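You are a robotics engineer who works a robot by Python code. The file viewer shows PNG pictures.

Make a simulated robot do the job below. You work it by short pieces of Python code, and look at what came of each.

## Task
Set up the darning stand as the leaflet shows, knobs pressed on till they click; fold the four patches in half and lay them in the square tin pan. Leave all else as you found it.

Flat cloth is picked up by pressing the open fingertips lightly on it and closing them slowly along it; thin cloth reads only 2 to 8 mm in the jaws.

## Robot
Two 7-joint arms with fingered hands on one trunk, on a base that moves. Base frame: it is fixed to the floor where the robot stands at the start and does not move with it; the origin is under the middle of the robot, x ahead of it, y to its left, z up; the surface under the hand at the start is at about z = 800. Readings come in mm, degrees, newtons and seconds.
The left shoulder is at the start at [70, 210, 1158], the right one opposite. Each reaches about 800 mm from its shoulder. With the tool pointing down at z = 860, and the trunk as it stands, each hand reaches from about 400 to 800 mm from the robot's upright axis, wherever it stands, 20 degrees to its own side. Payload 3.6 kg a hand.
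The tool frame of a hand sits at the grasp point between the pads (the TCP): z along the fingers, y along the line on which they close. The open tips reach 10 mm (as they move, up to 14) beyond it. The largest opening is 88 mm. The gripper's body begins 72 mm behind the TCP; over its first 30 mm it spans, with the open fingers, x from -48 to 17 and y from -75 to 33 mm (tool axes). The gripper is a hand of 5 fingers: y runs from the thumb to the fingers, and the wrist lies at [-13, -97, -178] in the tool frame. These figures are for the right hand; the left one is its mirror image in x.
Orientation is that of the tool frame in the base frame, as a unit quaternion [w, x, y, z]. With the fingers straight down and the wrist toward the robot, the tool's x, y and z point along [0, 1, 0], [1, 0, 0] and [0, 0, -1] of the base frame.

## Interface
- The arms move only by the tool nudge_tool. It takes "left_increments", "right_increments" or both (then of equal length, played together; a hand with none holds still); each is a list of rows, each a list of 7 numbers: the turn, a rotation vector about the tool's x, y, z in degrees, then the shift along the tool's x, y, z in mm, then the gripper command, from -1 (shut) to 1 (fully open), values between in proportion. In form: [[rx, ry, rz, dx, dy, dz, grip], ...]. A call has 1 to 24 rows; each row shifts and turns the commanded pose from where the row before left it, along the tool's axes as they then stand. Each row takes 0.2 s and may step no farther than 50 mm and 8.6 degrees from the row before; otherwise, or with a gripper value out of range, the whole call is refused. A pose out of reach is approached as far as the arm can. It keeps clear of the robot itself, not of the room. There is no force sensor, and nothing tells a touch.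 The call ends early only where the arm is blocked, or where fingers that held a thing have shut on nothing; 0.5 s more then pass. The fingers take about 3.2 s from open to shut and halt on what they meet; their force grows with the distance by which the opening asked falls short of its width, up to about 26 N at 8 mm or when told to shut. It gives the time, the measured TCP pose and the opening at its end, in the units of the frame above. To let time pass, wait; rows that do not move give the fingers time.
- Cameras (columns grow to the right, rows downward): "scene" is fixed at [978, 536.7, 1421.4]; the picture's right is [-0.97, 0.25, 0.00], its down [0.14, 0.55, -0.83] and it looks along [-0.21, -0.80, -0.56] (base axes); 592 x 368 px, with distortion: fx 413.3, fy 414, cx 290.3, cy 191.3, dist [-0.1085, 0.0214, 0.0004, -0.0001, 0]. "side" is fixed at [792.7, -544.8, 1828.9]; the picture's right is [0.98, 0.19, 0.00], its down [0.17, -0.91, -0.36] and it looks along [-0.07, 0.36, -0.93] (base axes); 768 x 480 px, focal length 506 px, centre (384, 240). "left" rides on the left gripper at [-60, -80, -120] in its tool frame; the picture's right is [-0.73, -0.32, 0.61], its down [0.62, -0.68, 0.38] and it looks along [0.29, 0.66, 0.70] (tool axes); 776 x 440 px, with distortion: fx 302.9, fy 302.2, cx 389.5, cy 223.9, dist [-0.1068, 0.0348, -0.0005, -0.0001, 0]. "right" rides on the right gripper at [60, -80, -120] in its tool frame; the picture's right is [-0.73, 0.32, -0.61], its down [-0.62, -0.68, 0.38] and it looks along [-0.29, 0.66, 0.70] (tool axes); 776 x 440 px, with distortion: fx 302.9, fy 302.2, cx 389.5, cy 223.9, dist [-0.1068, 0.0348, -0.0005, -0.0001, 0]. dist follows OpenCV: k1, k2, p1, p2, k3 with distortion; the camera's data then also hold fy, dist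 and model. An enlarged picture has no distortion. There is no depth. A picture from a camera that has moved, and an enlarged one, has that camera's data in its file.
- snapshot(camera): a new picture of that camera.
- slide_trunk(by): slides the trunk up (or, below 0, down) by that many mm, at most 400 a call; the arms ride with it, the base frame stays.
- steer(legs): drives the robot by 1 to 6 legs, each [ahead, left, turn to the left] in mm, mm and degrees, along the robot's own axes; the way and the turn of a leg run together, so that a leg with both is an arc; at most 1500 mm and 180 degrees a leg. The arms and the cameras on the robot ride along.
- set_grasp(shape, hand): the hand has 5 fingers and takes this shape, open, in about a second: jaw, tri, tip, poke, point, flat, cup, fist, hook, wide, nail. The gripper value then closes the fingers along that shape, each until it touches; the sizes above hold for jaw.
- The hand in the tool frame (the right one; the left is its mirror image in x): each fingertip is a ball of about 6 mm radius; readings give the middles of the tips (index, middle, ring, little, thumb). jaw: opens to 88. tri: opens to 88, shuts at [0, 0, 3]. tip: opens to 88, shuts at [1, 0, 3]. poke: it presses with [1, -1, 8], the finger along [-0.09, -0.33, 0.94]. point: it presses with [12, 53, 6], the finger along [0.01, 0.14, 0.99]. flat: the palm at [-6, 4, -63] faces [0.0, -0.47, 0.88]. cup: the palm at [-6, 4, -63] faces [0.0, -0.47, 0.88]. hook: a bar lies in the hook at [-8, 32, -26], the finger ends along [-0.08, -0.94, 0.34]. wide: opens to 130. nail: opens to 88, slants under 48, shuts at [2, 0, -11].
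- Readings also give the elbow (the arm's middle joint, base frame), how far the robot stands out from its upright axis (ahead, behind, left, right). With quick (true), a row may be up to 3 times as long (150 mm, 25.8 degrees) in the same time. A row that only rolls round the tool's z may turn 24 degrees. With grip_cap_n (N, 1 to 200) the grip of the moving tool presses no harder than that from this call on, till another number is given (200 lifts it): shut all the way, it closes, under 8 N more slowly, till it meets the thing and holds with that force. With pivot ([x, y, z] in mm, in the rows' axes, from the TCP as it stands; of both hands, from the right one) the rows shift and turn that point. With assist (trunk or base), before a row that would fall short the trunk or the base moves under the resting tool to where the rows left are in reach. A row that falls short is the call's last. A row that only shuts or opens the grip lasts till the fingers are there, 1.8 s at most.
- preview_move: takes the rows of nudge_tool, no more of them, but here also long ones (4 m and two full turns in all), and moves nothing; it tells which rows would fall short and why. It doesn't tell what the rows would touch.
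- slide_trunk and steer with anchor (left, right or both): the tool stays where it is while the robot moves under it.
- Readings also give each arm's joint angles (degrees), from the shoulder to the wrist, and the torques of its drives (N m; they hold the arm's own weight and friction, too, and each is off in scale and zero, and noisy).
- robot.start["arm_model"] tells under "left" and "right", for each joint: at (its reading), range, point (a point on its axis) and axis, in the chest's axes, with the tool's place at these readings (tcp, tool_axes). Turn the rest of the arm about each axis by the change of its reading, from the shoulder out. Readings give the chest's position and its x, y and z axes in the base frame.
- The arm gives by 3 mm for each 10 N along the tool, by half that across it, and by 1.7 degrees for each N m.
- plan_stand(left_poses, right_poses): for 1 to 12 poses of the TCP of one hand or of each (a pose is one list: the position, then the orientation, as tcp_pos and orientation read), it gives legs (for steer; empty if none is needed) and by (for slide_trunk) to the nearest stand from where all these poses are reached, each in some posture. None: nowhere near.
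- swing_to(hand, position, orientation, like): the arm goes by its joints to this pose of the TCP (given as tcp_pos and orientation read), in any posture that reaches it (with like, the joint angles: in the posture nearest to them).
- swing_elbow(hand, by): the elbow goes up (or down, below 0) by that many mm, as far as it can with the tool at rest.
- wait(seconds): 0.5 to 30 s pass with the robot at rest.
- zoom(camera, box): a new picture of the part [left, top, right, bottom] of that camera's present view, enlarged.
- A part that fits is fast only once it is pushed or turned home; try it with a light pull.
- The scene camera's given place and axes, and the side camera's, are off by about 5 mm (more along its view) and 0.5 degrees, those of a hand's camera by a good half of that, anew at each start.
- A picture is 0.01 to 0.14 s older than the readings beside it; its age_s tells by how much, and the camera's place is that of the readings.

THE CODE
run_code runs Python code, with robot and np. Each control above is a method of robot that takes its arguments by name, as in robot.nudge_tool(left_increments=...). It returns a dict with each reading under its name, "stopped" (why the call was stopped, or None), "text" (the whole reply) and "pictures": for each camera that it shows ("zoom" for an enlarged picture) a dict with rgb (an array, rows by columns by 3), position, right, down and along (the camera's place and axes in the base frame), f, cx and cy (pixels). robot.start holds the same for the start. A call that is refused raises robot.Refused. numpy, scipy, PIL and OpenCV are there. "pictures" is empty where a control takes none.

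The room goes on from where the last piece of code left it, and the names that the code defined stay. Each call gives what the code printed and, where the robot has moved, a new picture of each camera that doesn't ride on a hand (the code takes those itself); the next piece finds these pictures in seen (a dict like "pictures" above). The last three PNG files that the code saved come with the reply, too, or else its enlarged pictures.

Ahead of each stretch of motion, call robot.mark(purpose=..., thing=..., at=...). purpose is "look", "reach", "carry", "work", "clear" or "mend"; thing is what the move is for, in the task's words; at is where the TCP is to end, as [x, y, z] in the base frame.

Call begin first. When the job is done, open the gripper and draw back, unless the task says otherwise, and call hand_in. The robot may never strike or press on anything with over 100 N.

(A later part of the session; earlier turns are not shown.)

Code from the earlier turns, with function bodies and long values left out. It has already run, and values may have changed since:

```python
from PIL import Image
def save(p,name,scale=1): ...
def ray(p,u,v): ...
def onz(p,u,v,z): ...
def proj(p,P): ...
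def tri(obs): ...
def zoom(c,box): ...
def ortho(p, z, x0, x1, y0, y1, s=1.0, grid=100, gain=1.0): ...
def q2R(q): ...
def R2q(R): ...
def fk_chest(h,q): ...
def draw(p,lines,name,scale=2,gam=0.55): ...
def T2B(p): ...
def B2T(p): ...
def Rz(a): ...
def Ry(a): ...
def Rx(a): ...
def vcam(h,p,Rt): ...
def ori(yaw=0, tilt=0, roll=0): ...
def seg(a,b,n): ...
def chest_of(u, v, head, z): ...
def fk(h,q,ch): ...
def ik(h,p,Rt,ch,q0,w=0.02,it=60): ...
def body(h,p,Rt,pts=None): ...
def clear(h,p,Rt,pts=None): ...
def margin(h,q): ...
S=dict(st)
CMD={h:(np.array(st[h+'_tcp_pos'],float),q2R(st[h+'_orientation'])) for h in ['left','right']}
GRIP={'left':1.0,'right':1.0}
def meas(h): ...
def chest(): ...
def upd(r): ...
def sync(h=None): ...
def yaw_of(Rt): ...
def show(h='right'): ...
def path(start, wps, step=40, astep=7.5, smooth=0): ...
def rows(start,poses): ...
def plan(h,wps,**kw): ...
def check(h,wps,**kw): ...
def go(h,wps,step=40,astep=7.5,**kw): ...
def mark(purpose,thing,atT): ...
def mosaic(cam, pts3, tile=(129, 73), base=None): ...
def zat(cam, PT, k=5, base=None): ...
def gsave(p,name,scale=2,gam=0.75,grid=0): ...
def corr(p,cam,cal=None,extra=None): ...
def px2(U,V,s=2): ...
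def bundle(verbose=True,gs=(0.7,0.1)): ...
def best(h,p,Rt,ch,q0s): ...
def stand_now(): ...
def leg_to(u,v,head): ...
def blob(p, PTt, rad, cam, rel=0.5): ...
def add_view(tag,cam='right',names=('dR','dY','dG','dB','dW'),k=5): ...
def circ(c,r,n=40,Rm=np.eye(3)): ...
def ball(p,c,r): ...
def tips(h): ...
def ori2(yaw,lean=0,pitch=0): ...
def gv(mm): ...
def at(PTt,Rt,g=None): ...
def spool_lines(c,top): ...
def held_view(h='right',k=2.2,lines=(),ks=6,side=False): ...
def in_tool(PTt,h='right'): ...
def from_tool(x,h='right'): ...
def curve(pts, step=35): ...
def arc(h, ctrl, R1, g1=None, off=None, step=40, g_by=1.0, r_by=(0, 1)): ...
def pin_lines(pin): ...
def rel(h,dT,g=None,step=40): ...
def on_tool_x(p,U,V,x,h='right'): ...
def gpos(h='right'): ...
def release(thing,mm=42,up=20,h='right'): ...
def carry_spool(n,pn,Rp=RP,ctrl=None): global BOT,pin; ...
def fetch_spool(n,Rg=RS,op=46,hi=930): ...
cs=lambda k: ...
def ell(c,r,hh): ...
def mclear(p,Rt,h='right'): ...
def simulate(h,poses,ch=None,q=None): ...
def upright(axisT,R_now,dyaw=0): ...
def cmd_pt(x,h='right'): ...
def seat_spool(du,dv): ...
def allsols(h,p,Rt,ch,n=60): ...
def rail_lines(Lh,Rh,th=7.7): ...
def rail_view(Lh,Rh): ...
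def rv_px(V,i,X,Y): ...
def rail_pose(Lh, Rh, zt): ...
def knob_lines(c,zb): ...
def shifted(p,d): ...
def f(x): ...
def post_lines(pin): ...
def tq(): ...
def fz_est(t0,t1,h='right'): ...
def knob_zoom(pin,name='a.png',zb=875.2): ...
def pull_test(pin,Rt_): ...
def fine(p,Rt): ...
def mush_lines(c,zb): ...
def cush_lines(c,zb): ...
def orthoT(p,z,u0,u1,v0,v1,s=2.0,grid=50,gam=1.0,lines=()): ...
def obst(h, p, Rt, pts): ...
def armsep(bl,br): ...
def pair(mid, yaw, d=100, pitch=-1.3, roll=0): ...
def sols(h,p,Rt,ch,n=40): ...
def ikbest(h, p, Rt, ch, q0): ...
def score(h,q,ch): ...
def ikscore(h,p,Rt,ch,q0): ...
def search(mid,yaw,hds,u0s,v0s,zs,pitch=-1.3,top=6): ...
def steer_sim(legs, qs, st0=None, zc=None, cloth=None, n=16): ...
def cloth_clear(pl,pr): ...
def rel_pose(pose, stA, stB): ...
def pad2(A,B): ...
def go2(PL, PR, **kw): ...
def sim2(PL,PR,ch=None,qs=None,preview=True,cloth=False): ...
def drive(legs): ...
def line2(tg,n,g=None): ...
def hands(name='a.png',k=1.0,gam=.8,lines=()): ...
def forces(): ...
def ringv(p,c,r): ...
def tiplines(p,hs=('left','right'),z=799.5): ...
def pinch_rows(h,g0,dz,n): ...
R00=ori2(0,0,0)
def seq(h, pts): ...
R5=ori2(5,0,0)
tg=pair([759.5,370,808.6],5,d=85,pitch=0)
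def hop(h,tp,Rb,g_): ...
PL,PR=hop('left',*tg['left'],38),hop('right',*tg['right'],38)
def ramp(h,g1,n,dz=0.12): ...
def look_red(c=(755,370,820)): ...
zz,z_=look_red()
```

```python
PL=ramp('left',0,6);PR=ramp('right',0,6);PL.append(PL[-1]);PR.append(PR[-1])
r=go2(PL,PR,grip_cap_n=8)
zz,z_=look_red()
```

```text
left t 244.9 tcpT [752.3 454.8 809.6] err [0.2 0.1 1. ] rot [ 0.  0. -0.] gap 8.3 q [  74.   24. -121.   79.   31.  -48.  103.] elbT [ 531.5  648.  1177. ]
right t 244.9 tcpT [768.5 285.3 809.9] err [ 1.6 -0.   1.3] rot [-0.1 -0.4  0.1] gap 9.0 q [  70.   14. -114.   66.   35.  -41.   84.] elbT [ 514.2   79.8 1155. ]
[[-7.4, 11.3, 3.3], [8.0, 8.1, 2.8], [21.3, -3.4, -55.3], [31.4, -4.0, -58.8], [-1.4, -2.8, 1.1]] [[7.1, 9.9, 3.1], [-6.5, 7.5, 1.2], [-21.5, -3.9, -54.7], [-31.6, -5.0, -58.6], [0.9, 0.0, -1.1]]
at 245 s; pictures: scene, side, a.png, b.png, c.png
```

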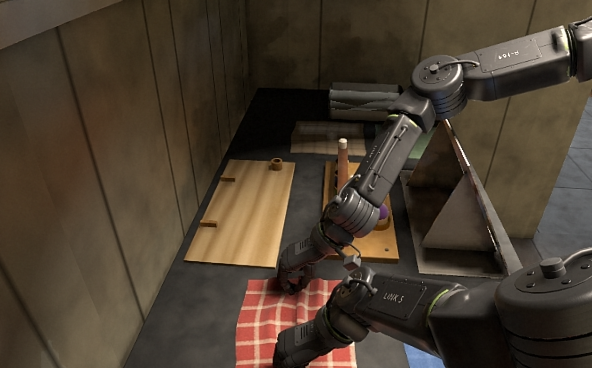

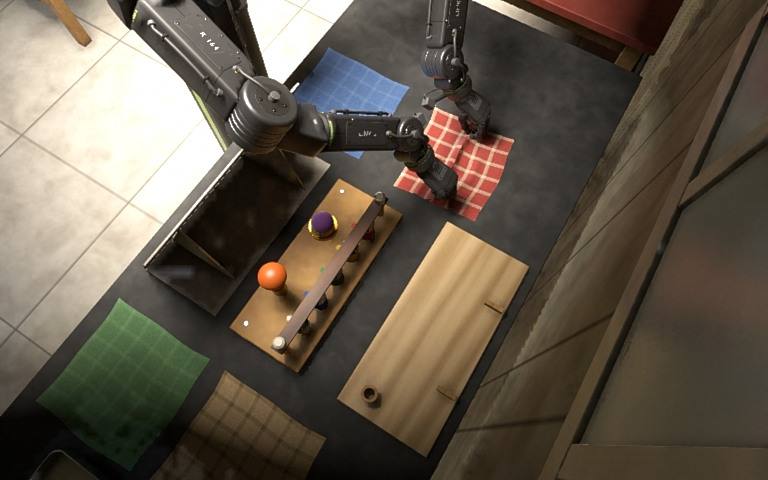

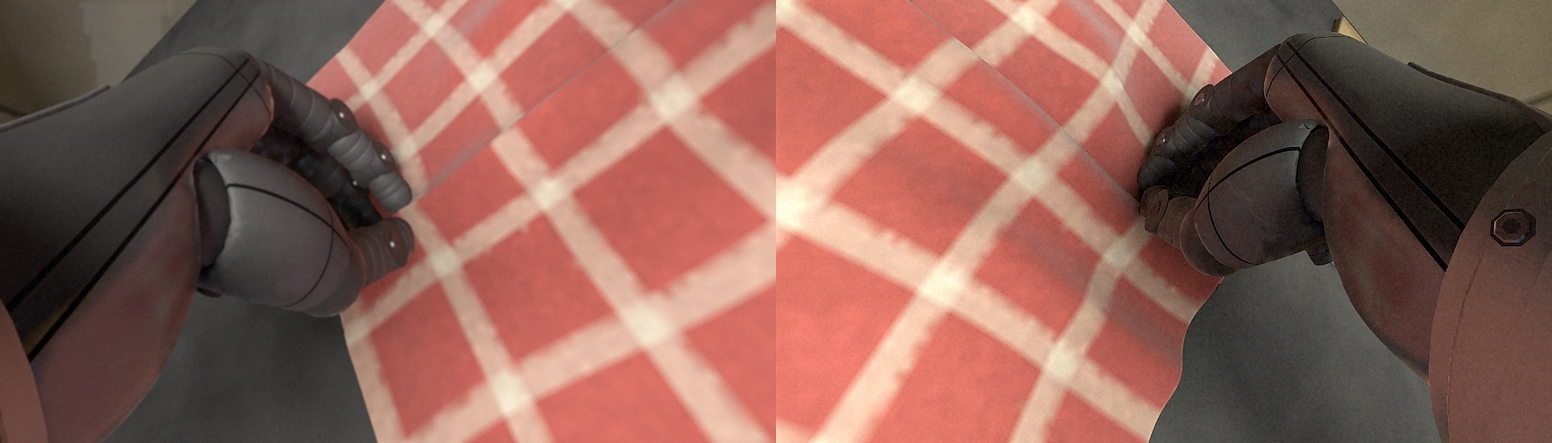

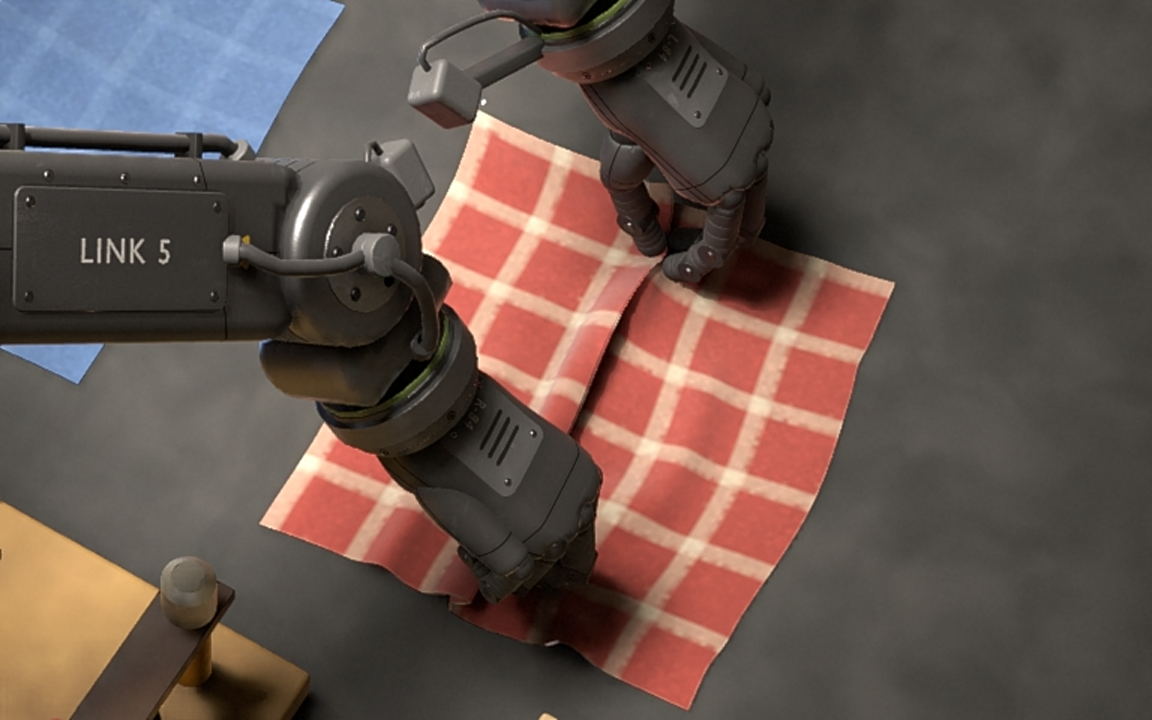

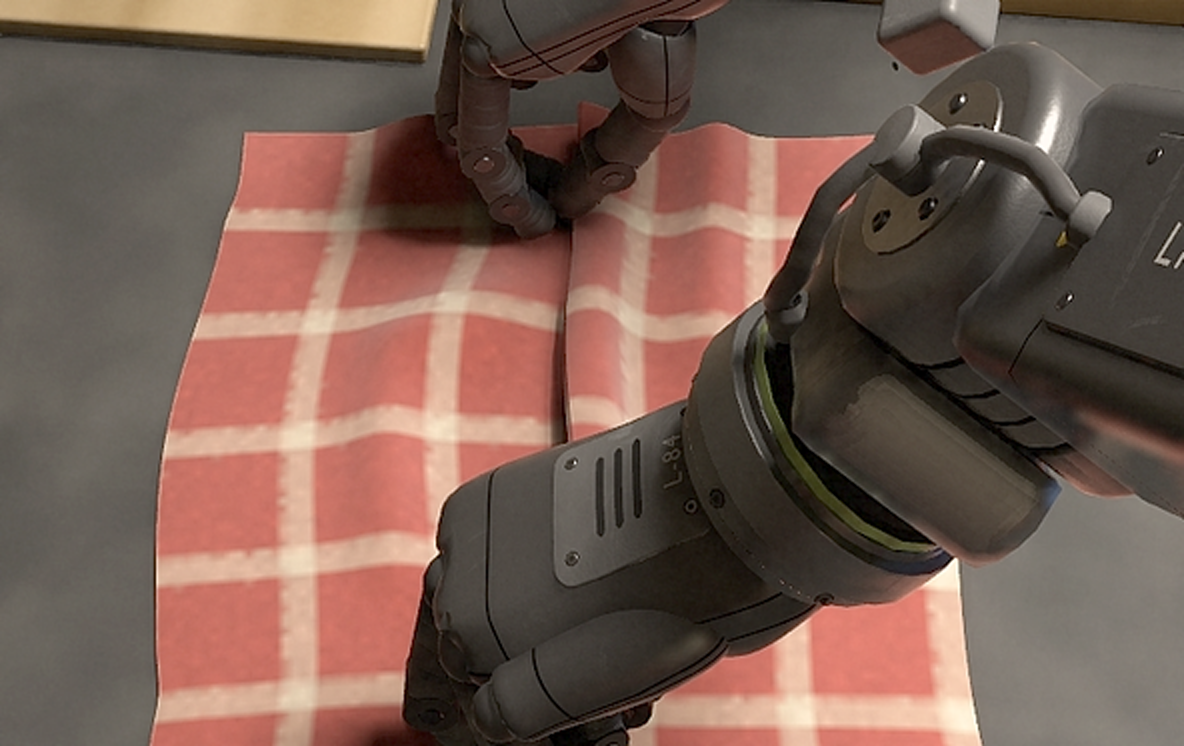

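```python
def up2(dzs,dd=(0,0,0)):
    out=[]
    for h in ('left','right'):
        p0,Ra=CMD[h];out.append([(p0+np.array([0,0,z_]),Ra,GRIP[h]) for z_ in dzs])
    return out
r=go2(*up2([1.5,3,6,11,17]),grip_cap_n=8)
zz,z_=look_red()
```

```text
STOPPED: stopped in row 5 (right hand): the held thing left the tool; the commanded pose is now the measured one
t: 246.6
left_tcp_pos: [864.6, 157.8, 825.5]
left_orientation: [0.0, 0.798, 0.603, 0.0]
left_finger_gap: 6.5
left_shape: tri
left_fingertips: [[-7.4, 8.8, 2.4], [7.5, 6.1, 1.4], [21.3, -3.4, -55.3], [31.4, -4.0, -58.8], [-0.9, -1.8, -0.1]]
left_joint angles: [76.3, 25.4, -120.8, 82.3, 32.3, -50.2, 102.1]
left_joint torques: [12.03, 2.07, 7.16, 0.01, -0.11, -0.11, -0.28]
left_elbow: [730.0, 424.0, 1186.0]
right_tcp_pos: [818.4, -6.1, 823.9]
right_orientation: [0.001, 0.797, 0.604, 0.0]
right_finger_gap: 0.0
right_shape: tri
right_fingertips: [[8.1, 2.0, 3.3], [-7.2, 0.9, 3.6], [-20.8, -5.3, -46.7], [-29.8, -7.0, -53.1], [0.2, -3.7, 4.6]]
right_joint angles: [72.7, 14.8, -115.5, 69.9, 36.6, -42.5, 84.6]
right_joint torques: [13.64, -0.95, 5.07, 0.25, -0.18, 0.23, 0.05]
right_elbow: [510.0, -116.0, 1167.0]
left joints allow a turn about the tool's z of: [110.0, -90.0]
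right joints allow a turn about the tool's z of: [70.0, -30.0]
trunk travel left (down, up): [-804.0, 136.0]
robot x, y, heading: [289.5, 266.9, -23.3]
stands out: [630.0, 270.0, 400.0, 340.0]
chest position: [290.6, 265.2, 1268.4]
chest axes: [[0.9193, -0.3935, -0.0036], [0.3935, 0.9193, -0.0003], [0.0034, -0.0011, 1.0]]
stopped in row 5 (right hand): the held thing left the tool; the commanded pose is now the measured one
left t 246.6 tcpT [752.2 454.5 825.5] err [ 0.1 -0.1 -0.1] rot [ 0.  0. -0.] gap 6.5 q [  76.   25. -121.   82.   32.  -50.  102.] elbT [ 531.9  655.6 1186. ]
right t 246.6 tcpT [767.2 284.9 823.9] err [ 0.3 -0.4 -1.7] rot [-0.1 -0.1  0.1] gap 0.0 q [  73.   15. -116.   70.   37.  -42.   85.] elbT [ 518.    72.7 1167. ]
[[-7.4, 8.8, 2.4], [7.5, 6.1, 1.4], [21.3, -3.4, -55.3], [31.4, -4.0, -58.8], [-0.9, -1.8, -0.1]] [[8.1, 2.0, 3.3], [-7.2, 0.9, 3.6], [-20.8, -5.3, -46.7], [-29.8, -7.0, -53.1], [0.2, -3.7, 4.6]]
at 252 s; pictures: scene, side, a.png, b.png, c.png
```

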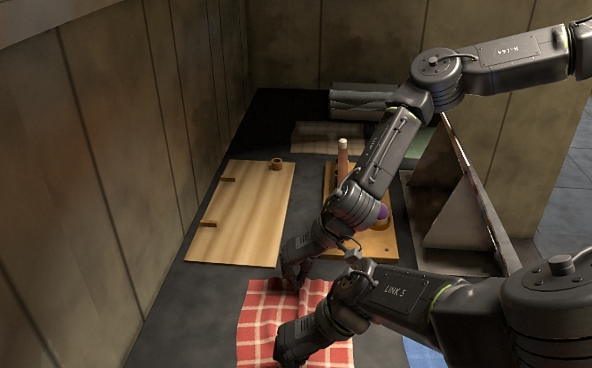

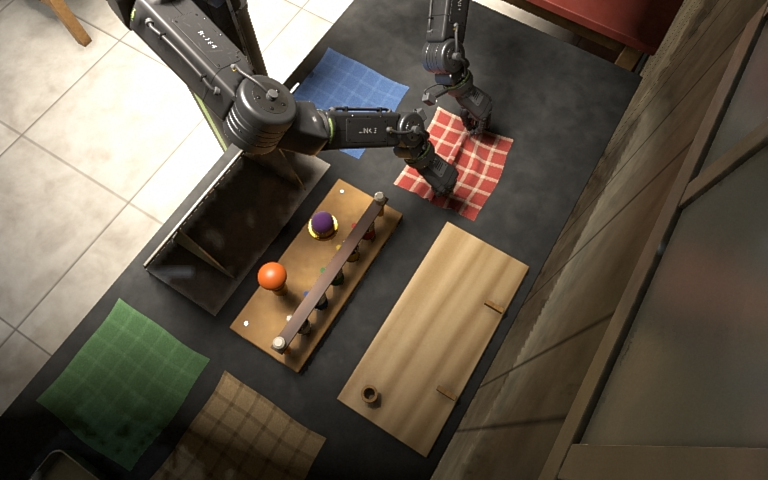

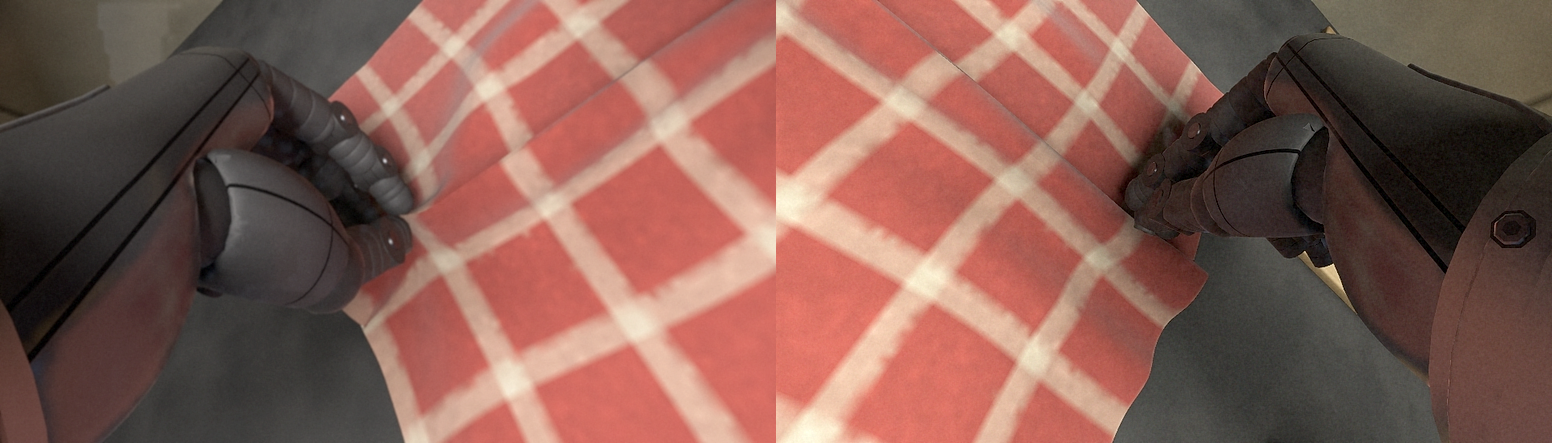

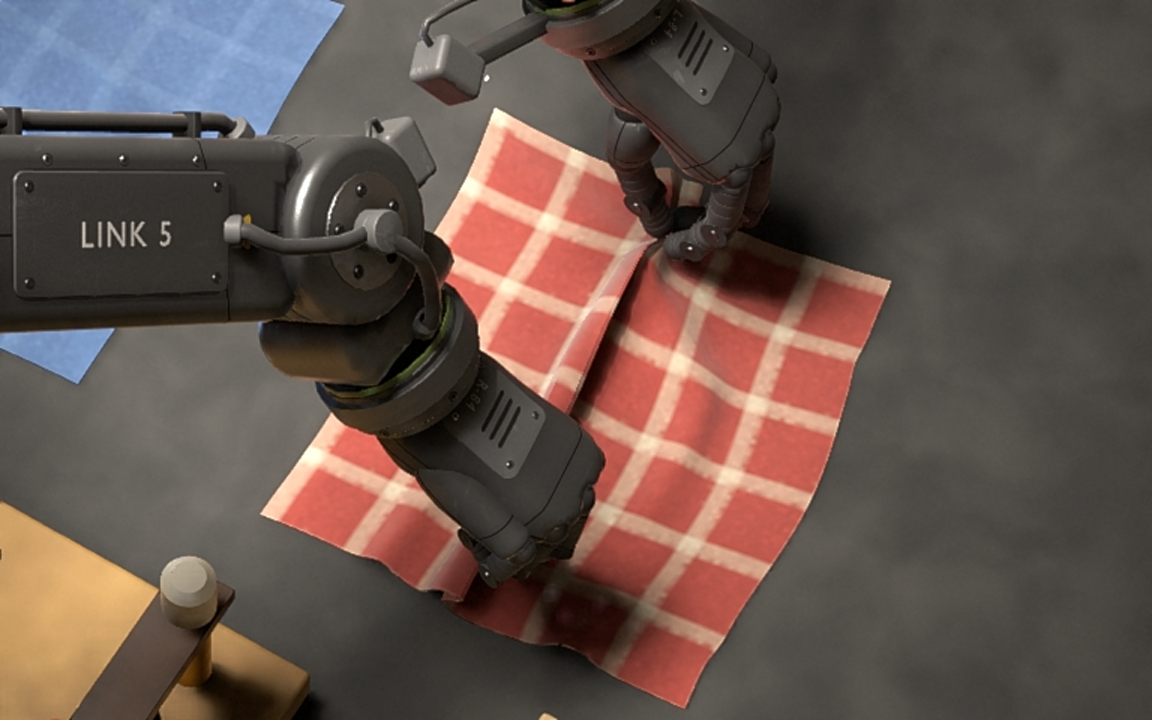

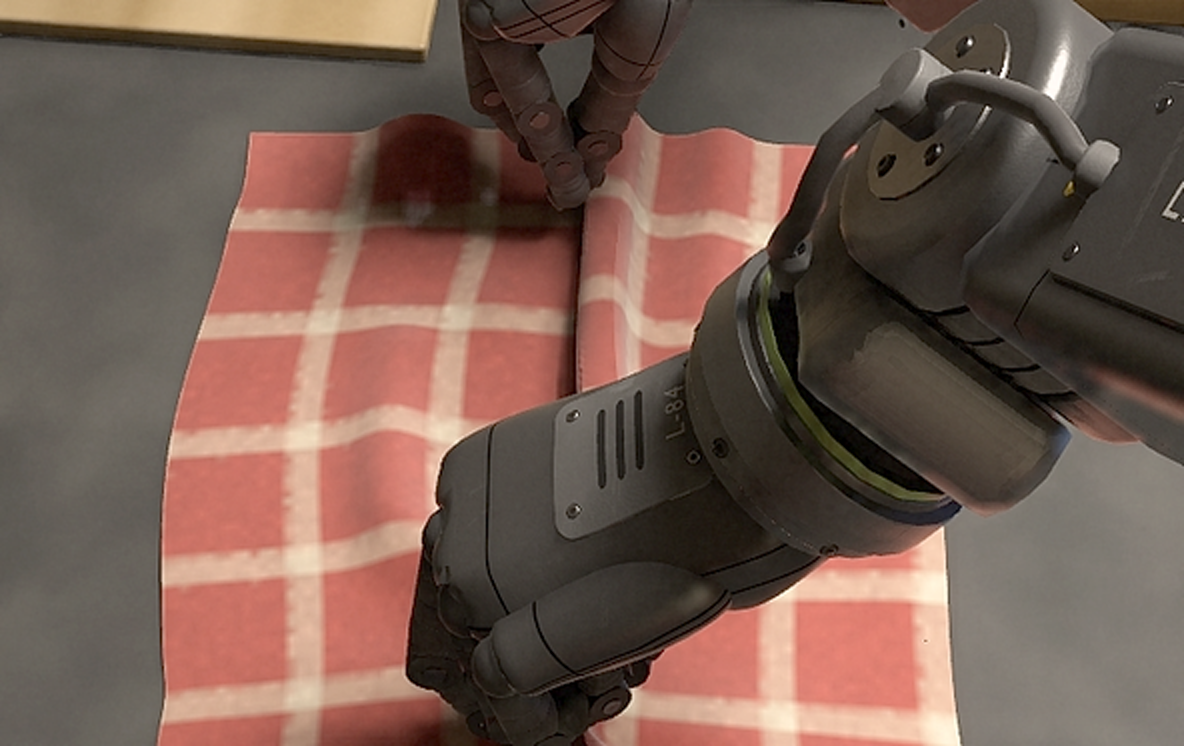

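```python
zz=corr(zat('side',[765,250,808],8),'side');draw(zz,[],'a.png',scale=1.5,gam=.6)
ze=zoom('right',[330,220,520,400]);draw(ze,[],'b.png',scale=1.8,gam=.7)
ze=zoom('left',[300,200,500,400]);draw(ze,[],'c.png',scale=1.8,gam=.7)
```

```text
at 257 s; pictures: a.png, b.png, c.png
```

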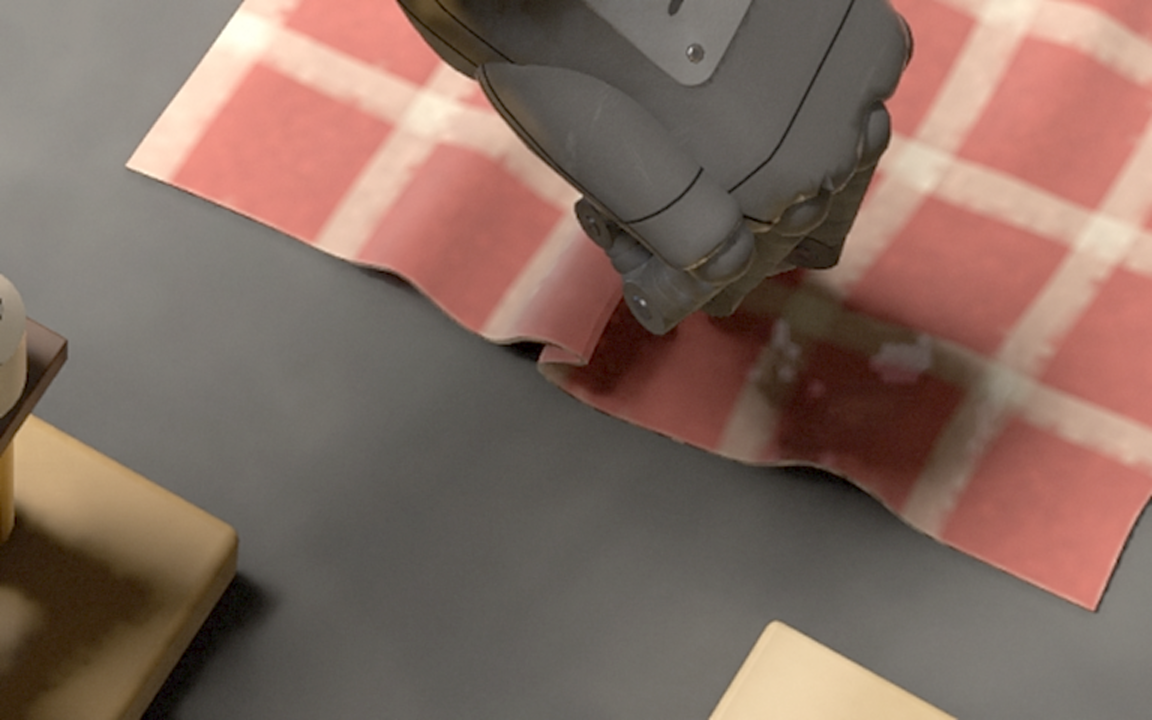

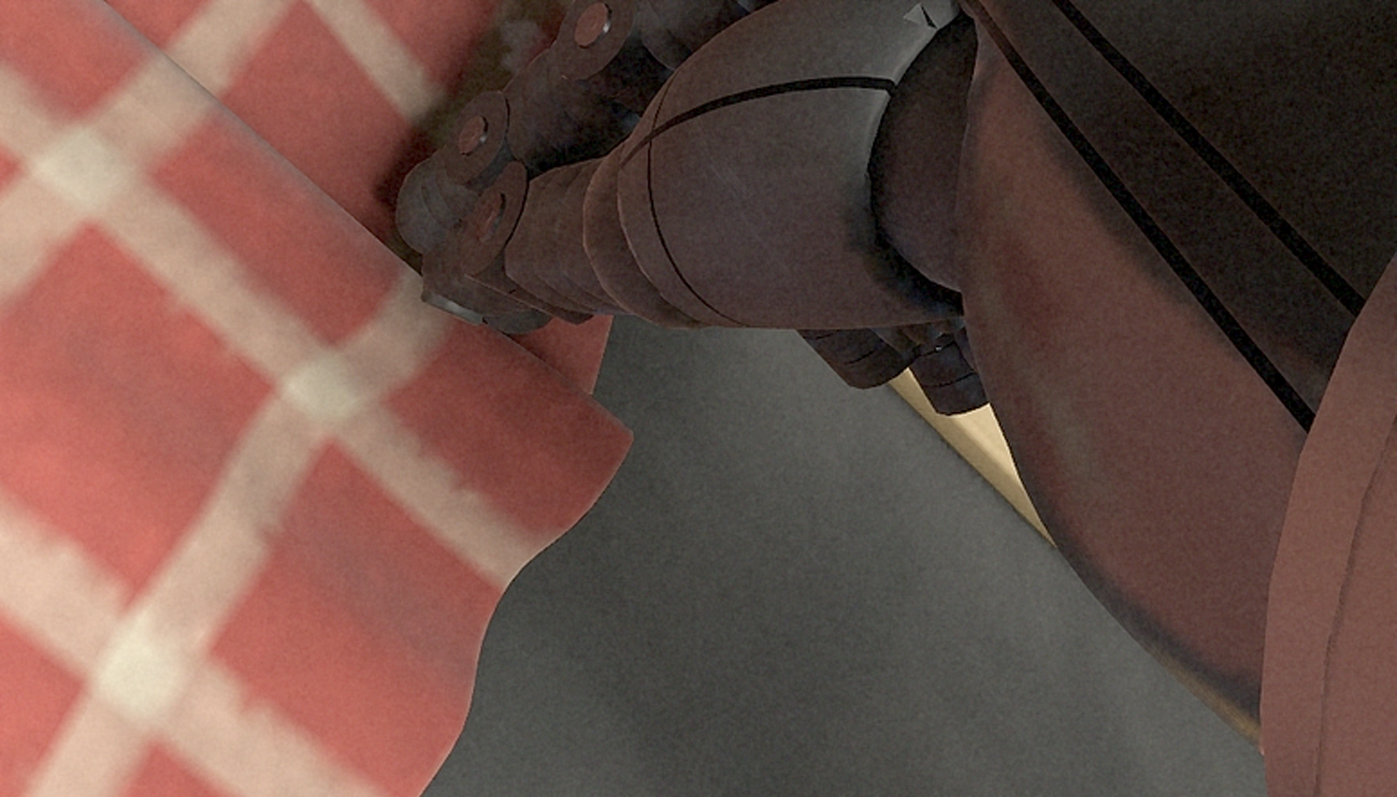

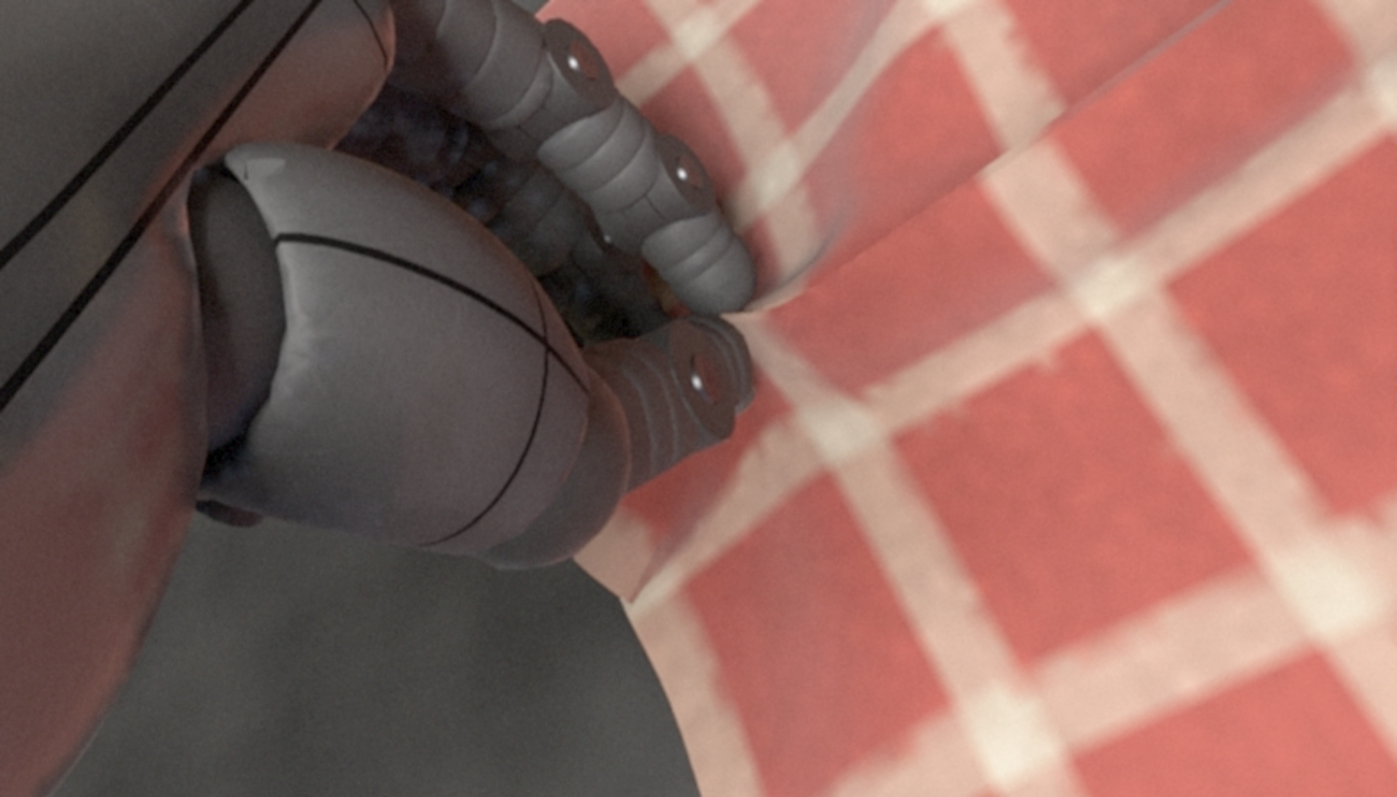

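```python
sync();GRIP['left']=GRIP['right']=-1
mark('mend','red patch',[757,286,809.6])
PR=seq('right',[([767,285,830],5,1,R5),([766,285,835],15,2,R5),([760,286,834],35,4,R5),([757,286,822],40,2,R5),([757,286,813],40,1,R5),([757,286,809.6],40,1,R5)])
def go1(h,P_,**kw):
    for i in range(0,len(P_),24):
        c_=P_[i:i+24];r=upd(robot.nudge_tool(**{h+'_increments':rows(CMD[h],c_)},**kw));CMD[h]=c_[-1][:2];GRIP[h]=c_[-1][2]
        if r.get('stopped'): sync();break
    show(h);return r
go1('right',PR,grip_cap_n=8)
zz,z_=look_red()
```

```text
right t 260.4 tcpT [757.2 285.9 810.6] err [ 0.2 -0.1  1. ] rot [-0.2 -0.1  0.1] gap 39.2 q [  70.   15. -115.   70.   34.  -43.   86.] elbT [ 513.9   72.2 1156. ]
[[-7.4, 8.8, 2.4], [7.5, 6.1, 1.4], [21.3, -3.4, -55.3], [31.4, -4.0, -58.8], [-0.9, -1.8, -0.1]] [[7.6, 26.1, 3.6], [-7.4, 25.7, 2.9], [-20.8, -5.3, -46.7], [-30.3, -7.4, -52.3], [0.1, -26.1, 1.9]]
at 260 s; pictures: scene, side, a.png, b.png, c.png
```

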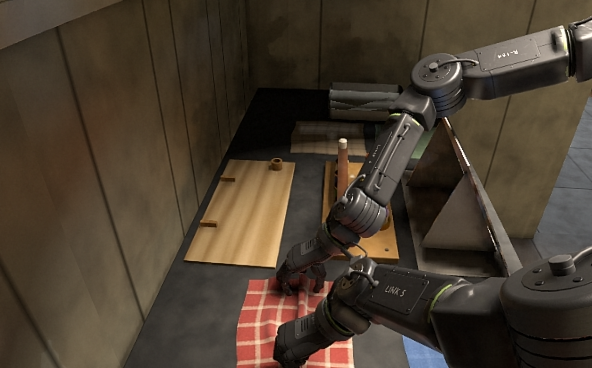

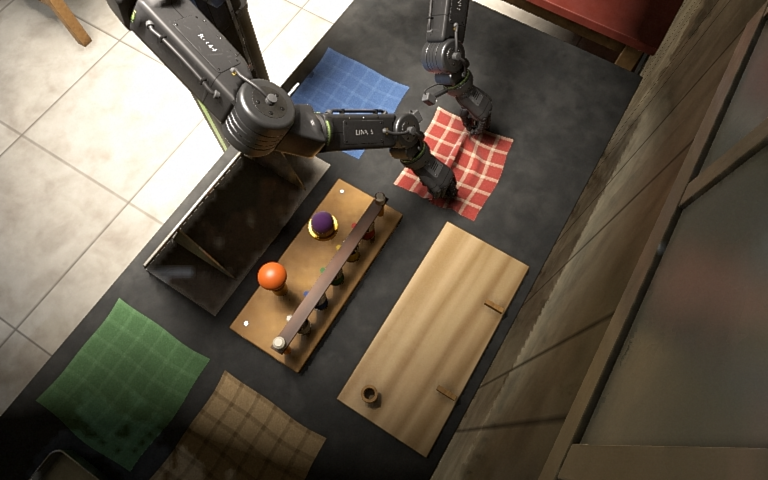

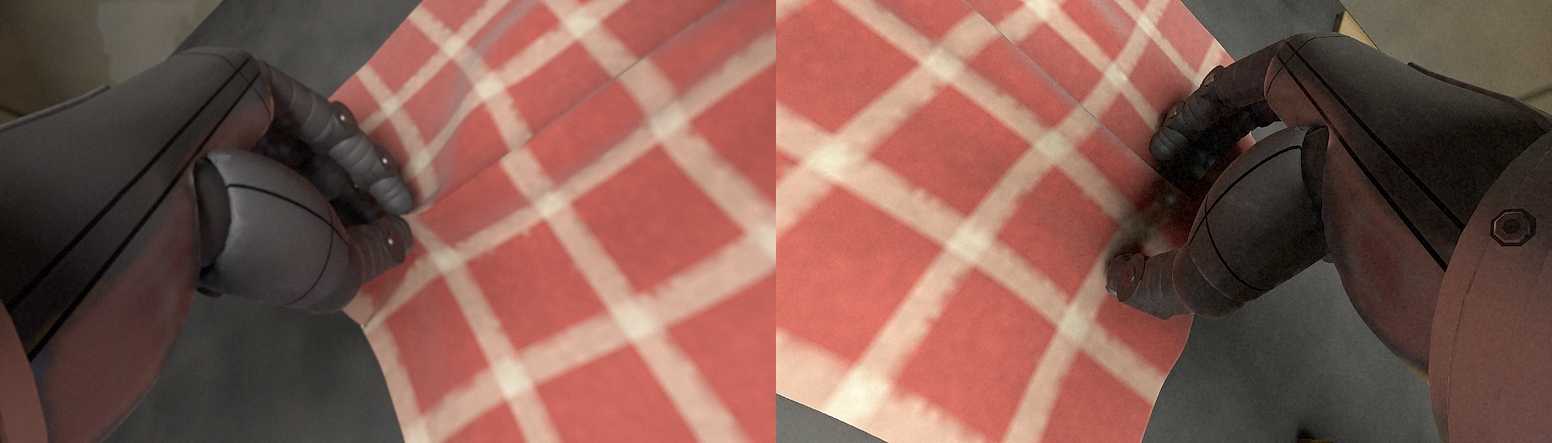

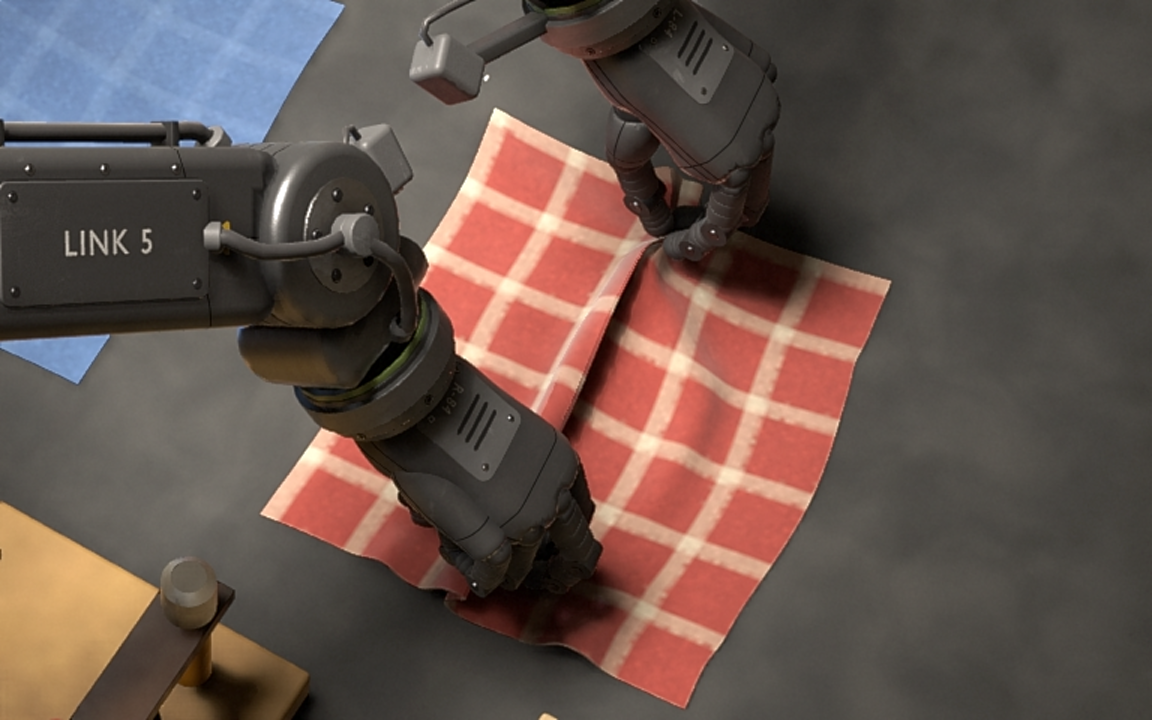

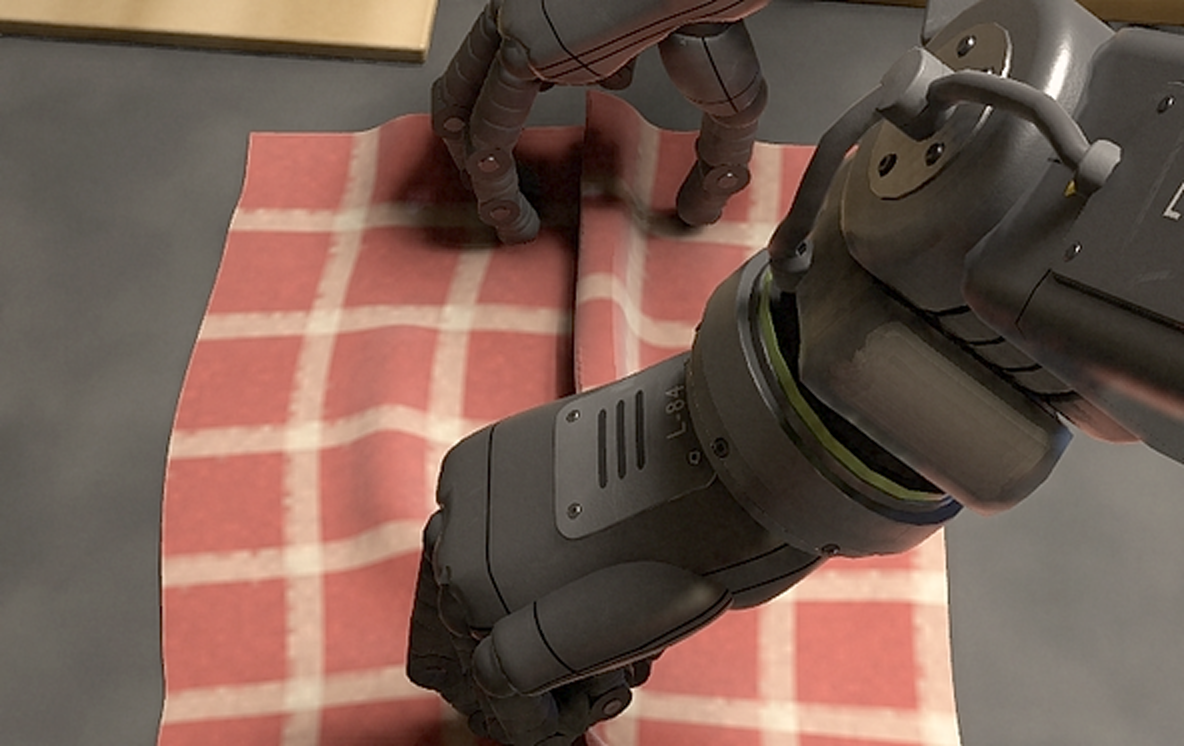

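```python
R5p=ori2(5,0,2.5)
PR=seq('right',[([757,286,809.6],36,1,R5p),([757,286,809.4],20,5,R5p),([757,286,809.6],4,5,R5p),([757,286,809.6],0,1,R5p),([757,286,809.6],0,1,R5p)])
go1('right',PR,grip_cap_n=8)
zz,z_=look_red()
```

```text
right t 266.1 tcpT [757.1 285.8 810.1] err [ 0.1 -0.2  0.5] rot [-0.2 -0.2  0.1] gap 8.3 q [  71.   14. -115.   68.   39.  -42.   82.] elbT [ 515.6   76.  1158. ]
[[-7.4, 8.8, 2.4], [7.5, 6.1, 1.4], [21.3, -3.4, -55.3], [31.4, -4.0, -58.8], [-0.9, -1.8, -0.1]] [[7.6, 9.7, 2.4], [-7.1, 6.7, 1.8], [-21.0, -5.0, -53.3], [-31.1, -4.4, -58.7], [0.1, -2.8, 1.2]]
at 266 s; pictures: scene, side, a.png, b.png, c.png
```

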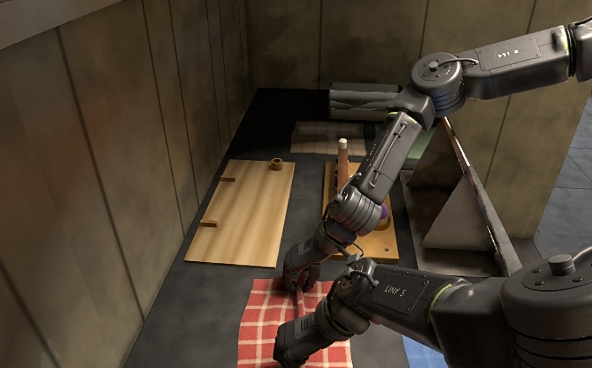

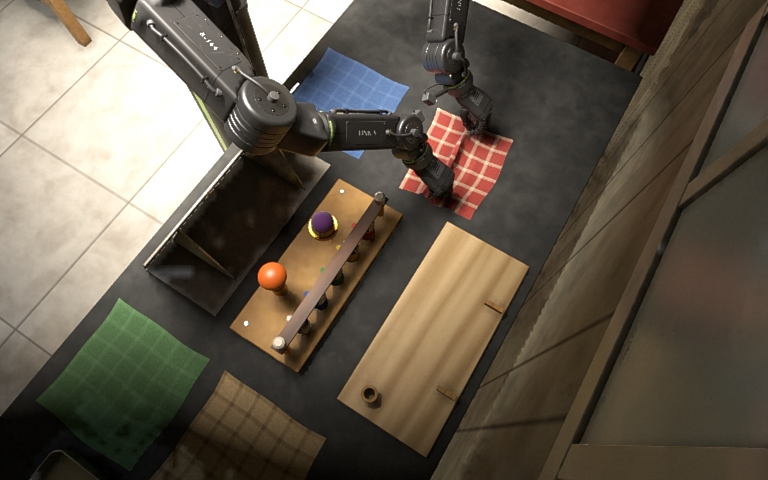

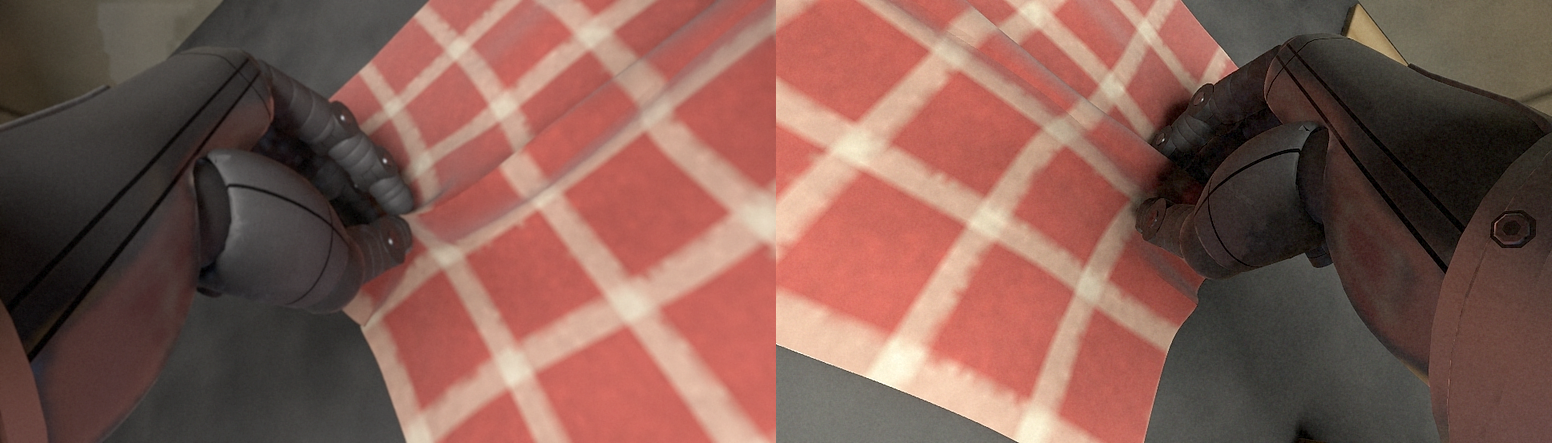

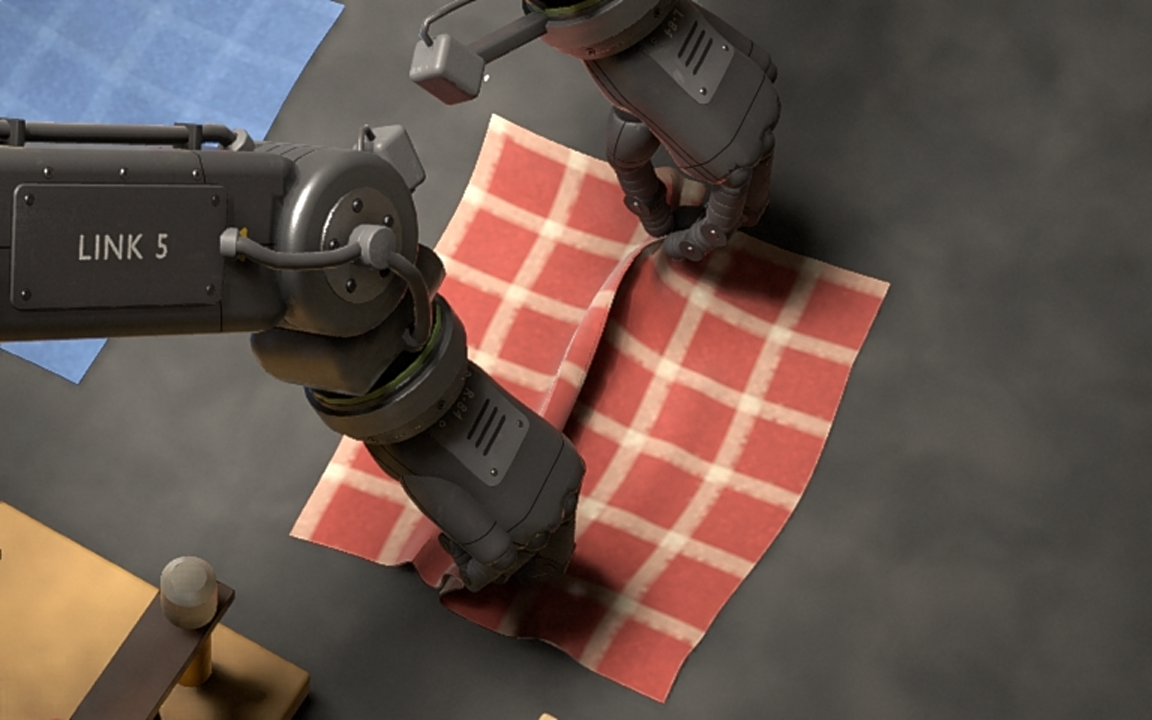

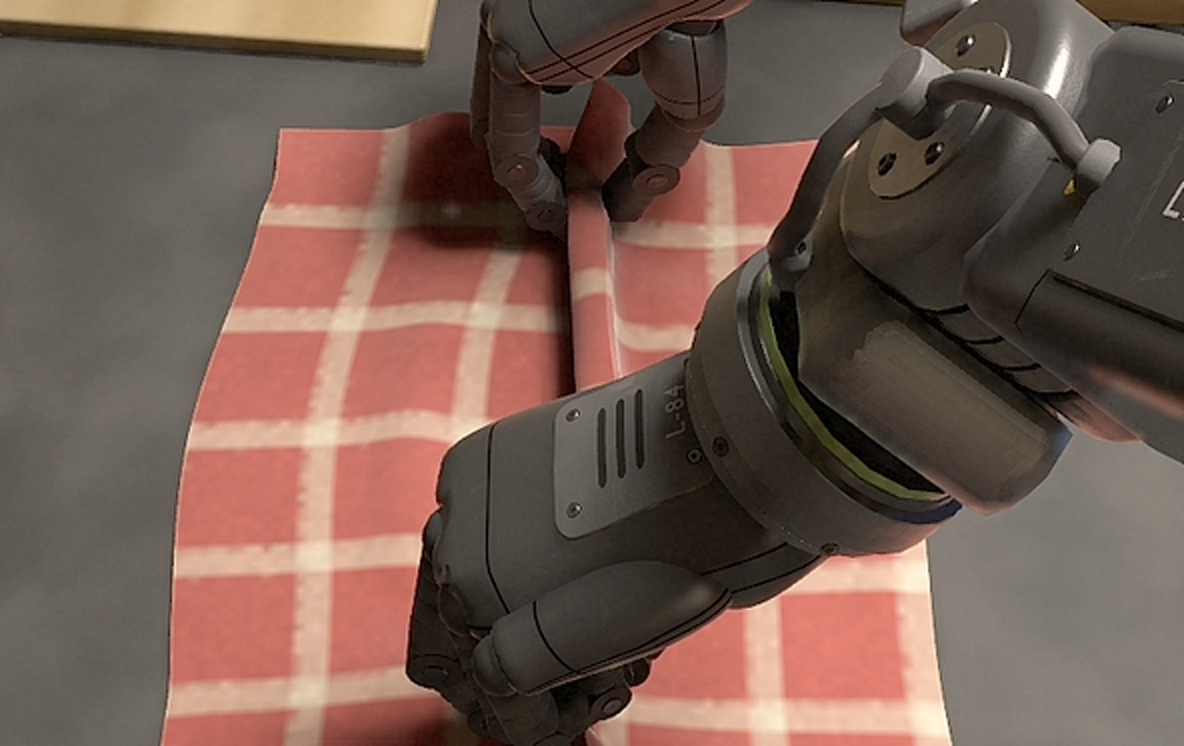

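```python
mark('work','red patch',[757,287,960])
zs_=[2,6,13,24,40,60,82,104,122,136,145,150]
PL,PR=up2(zs_)
PR=[(p_+T2B([0,min(2,i*.5),0]),R_,g_) for i,(p_,R_,g_) in enumerate(PR)]
_=sim2(PL,PR,preview=False)
r=go2(PL,PR,grip_cap_n=8)
zz,z_=look_red((755,370,900))
z_=corr(zat('scene',[755,370,900],3),'scene');draw(z_,[],'c.png',scale=2,gam=.7)
hands('a.png',k=1)
```

```text
12 rows err 0.0 sep -8 cloth 
   left margin,easel,wall,stand [  21.  238. 1206.  162.] q [  95.   33. -117.  100.   48.  -60.   93.] elbow [ 531.  694. 1276.]
   right margin,easel,wall,stand [ 26.  50. 824.  32.] q [  88.   22. -111.   88.   52.  -55.   77.] elbow [ 526.   36. 1249.]
left t 269.0 tcpT [752.1 454.1 975.8] err [-0.1 -0.5  0.3] rot [ 0.1 -0.1  0. ] gap 6.5 q [  95.   33. -117.  101.   48.  -61.   94.] elbT [ 528.1  693.7 1278. ]
right t 269.0 tcpT [756.7 288.1 959.2] err [-0.3  0.1 -0.4] rot [-0.2 -0.2  0.1] gap 6.5 q [  89.   22. -112.   89.   52.  -55.   78.] elbT [ 524.5   35.6 1252. ]
[[-7.4, 8.8, 2.4], [7.5, 6.1, 1.4], [21.3, -3.4, -55.3], [31.4, -4.0, -58.8], [0.4, -2.4, 0.9]] [[7.8, 9.0, 1.8], [-7.1, 6.7, 1.8], [-20.7, -3.8, -54.9], [-31.1, -4.4, -58.7], [0.8, -3.2, 0.4]]
at 271 s; pictures: scene, side, b.png, c.png, a.png
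```

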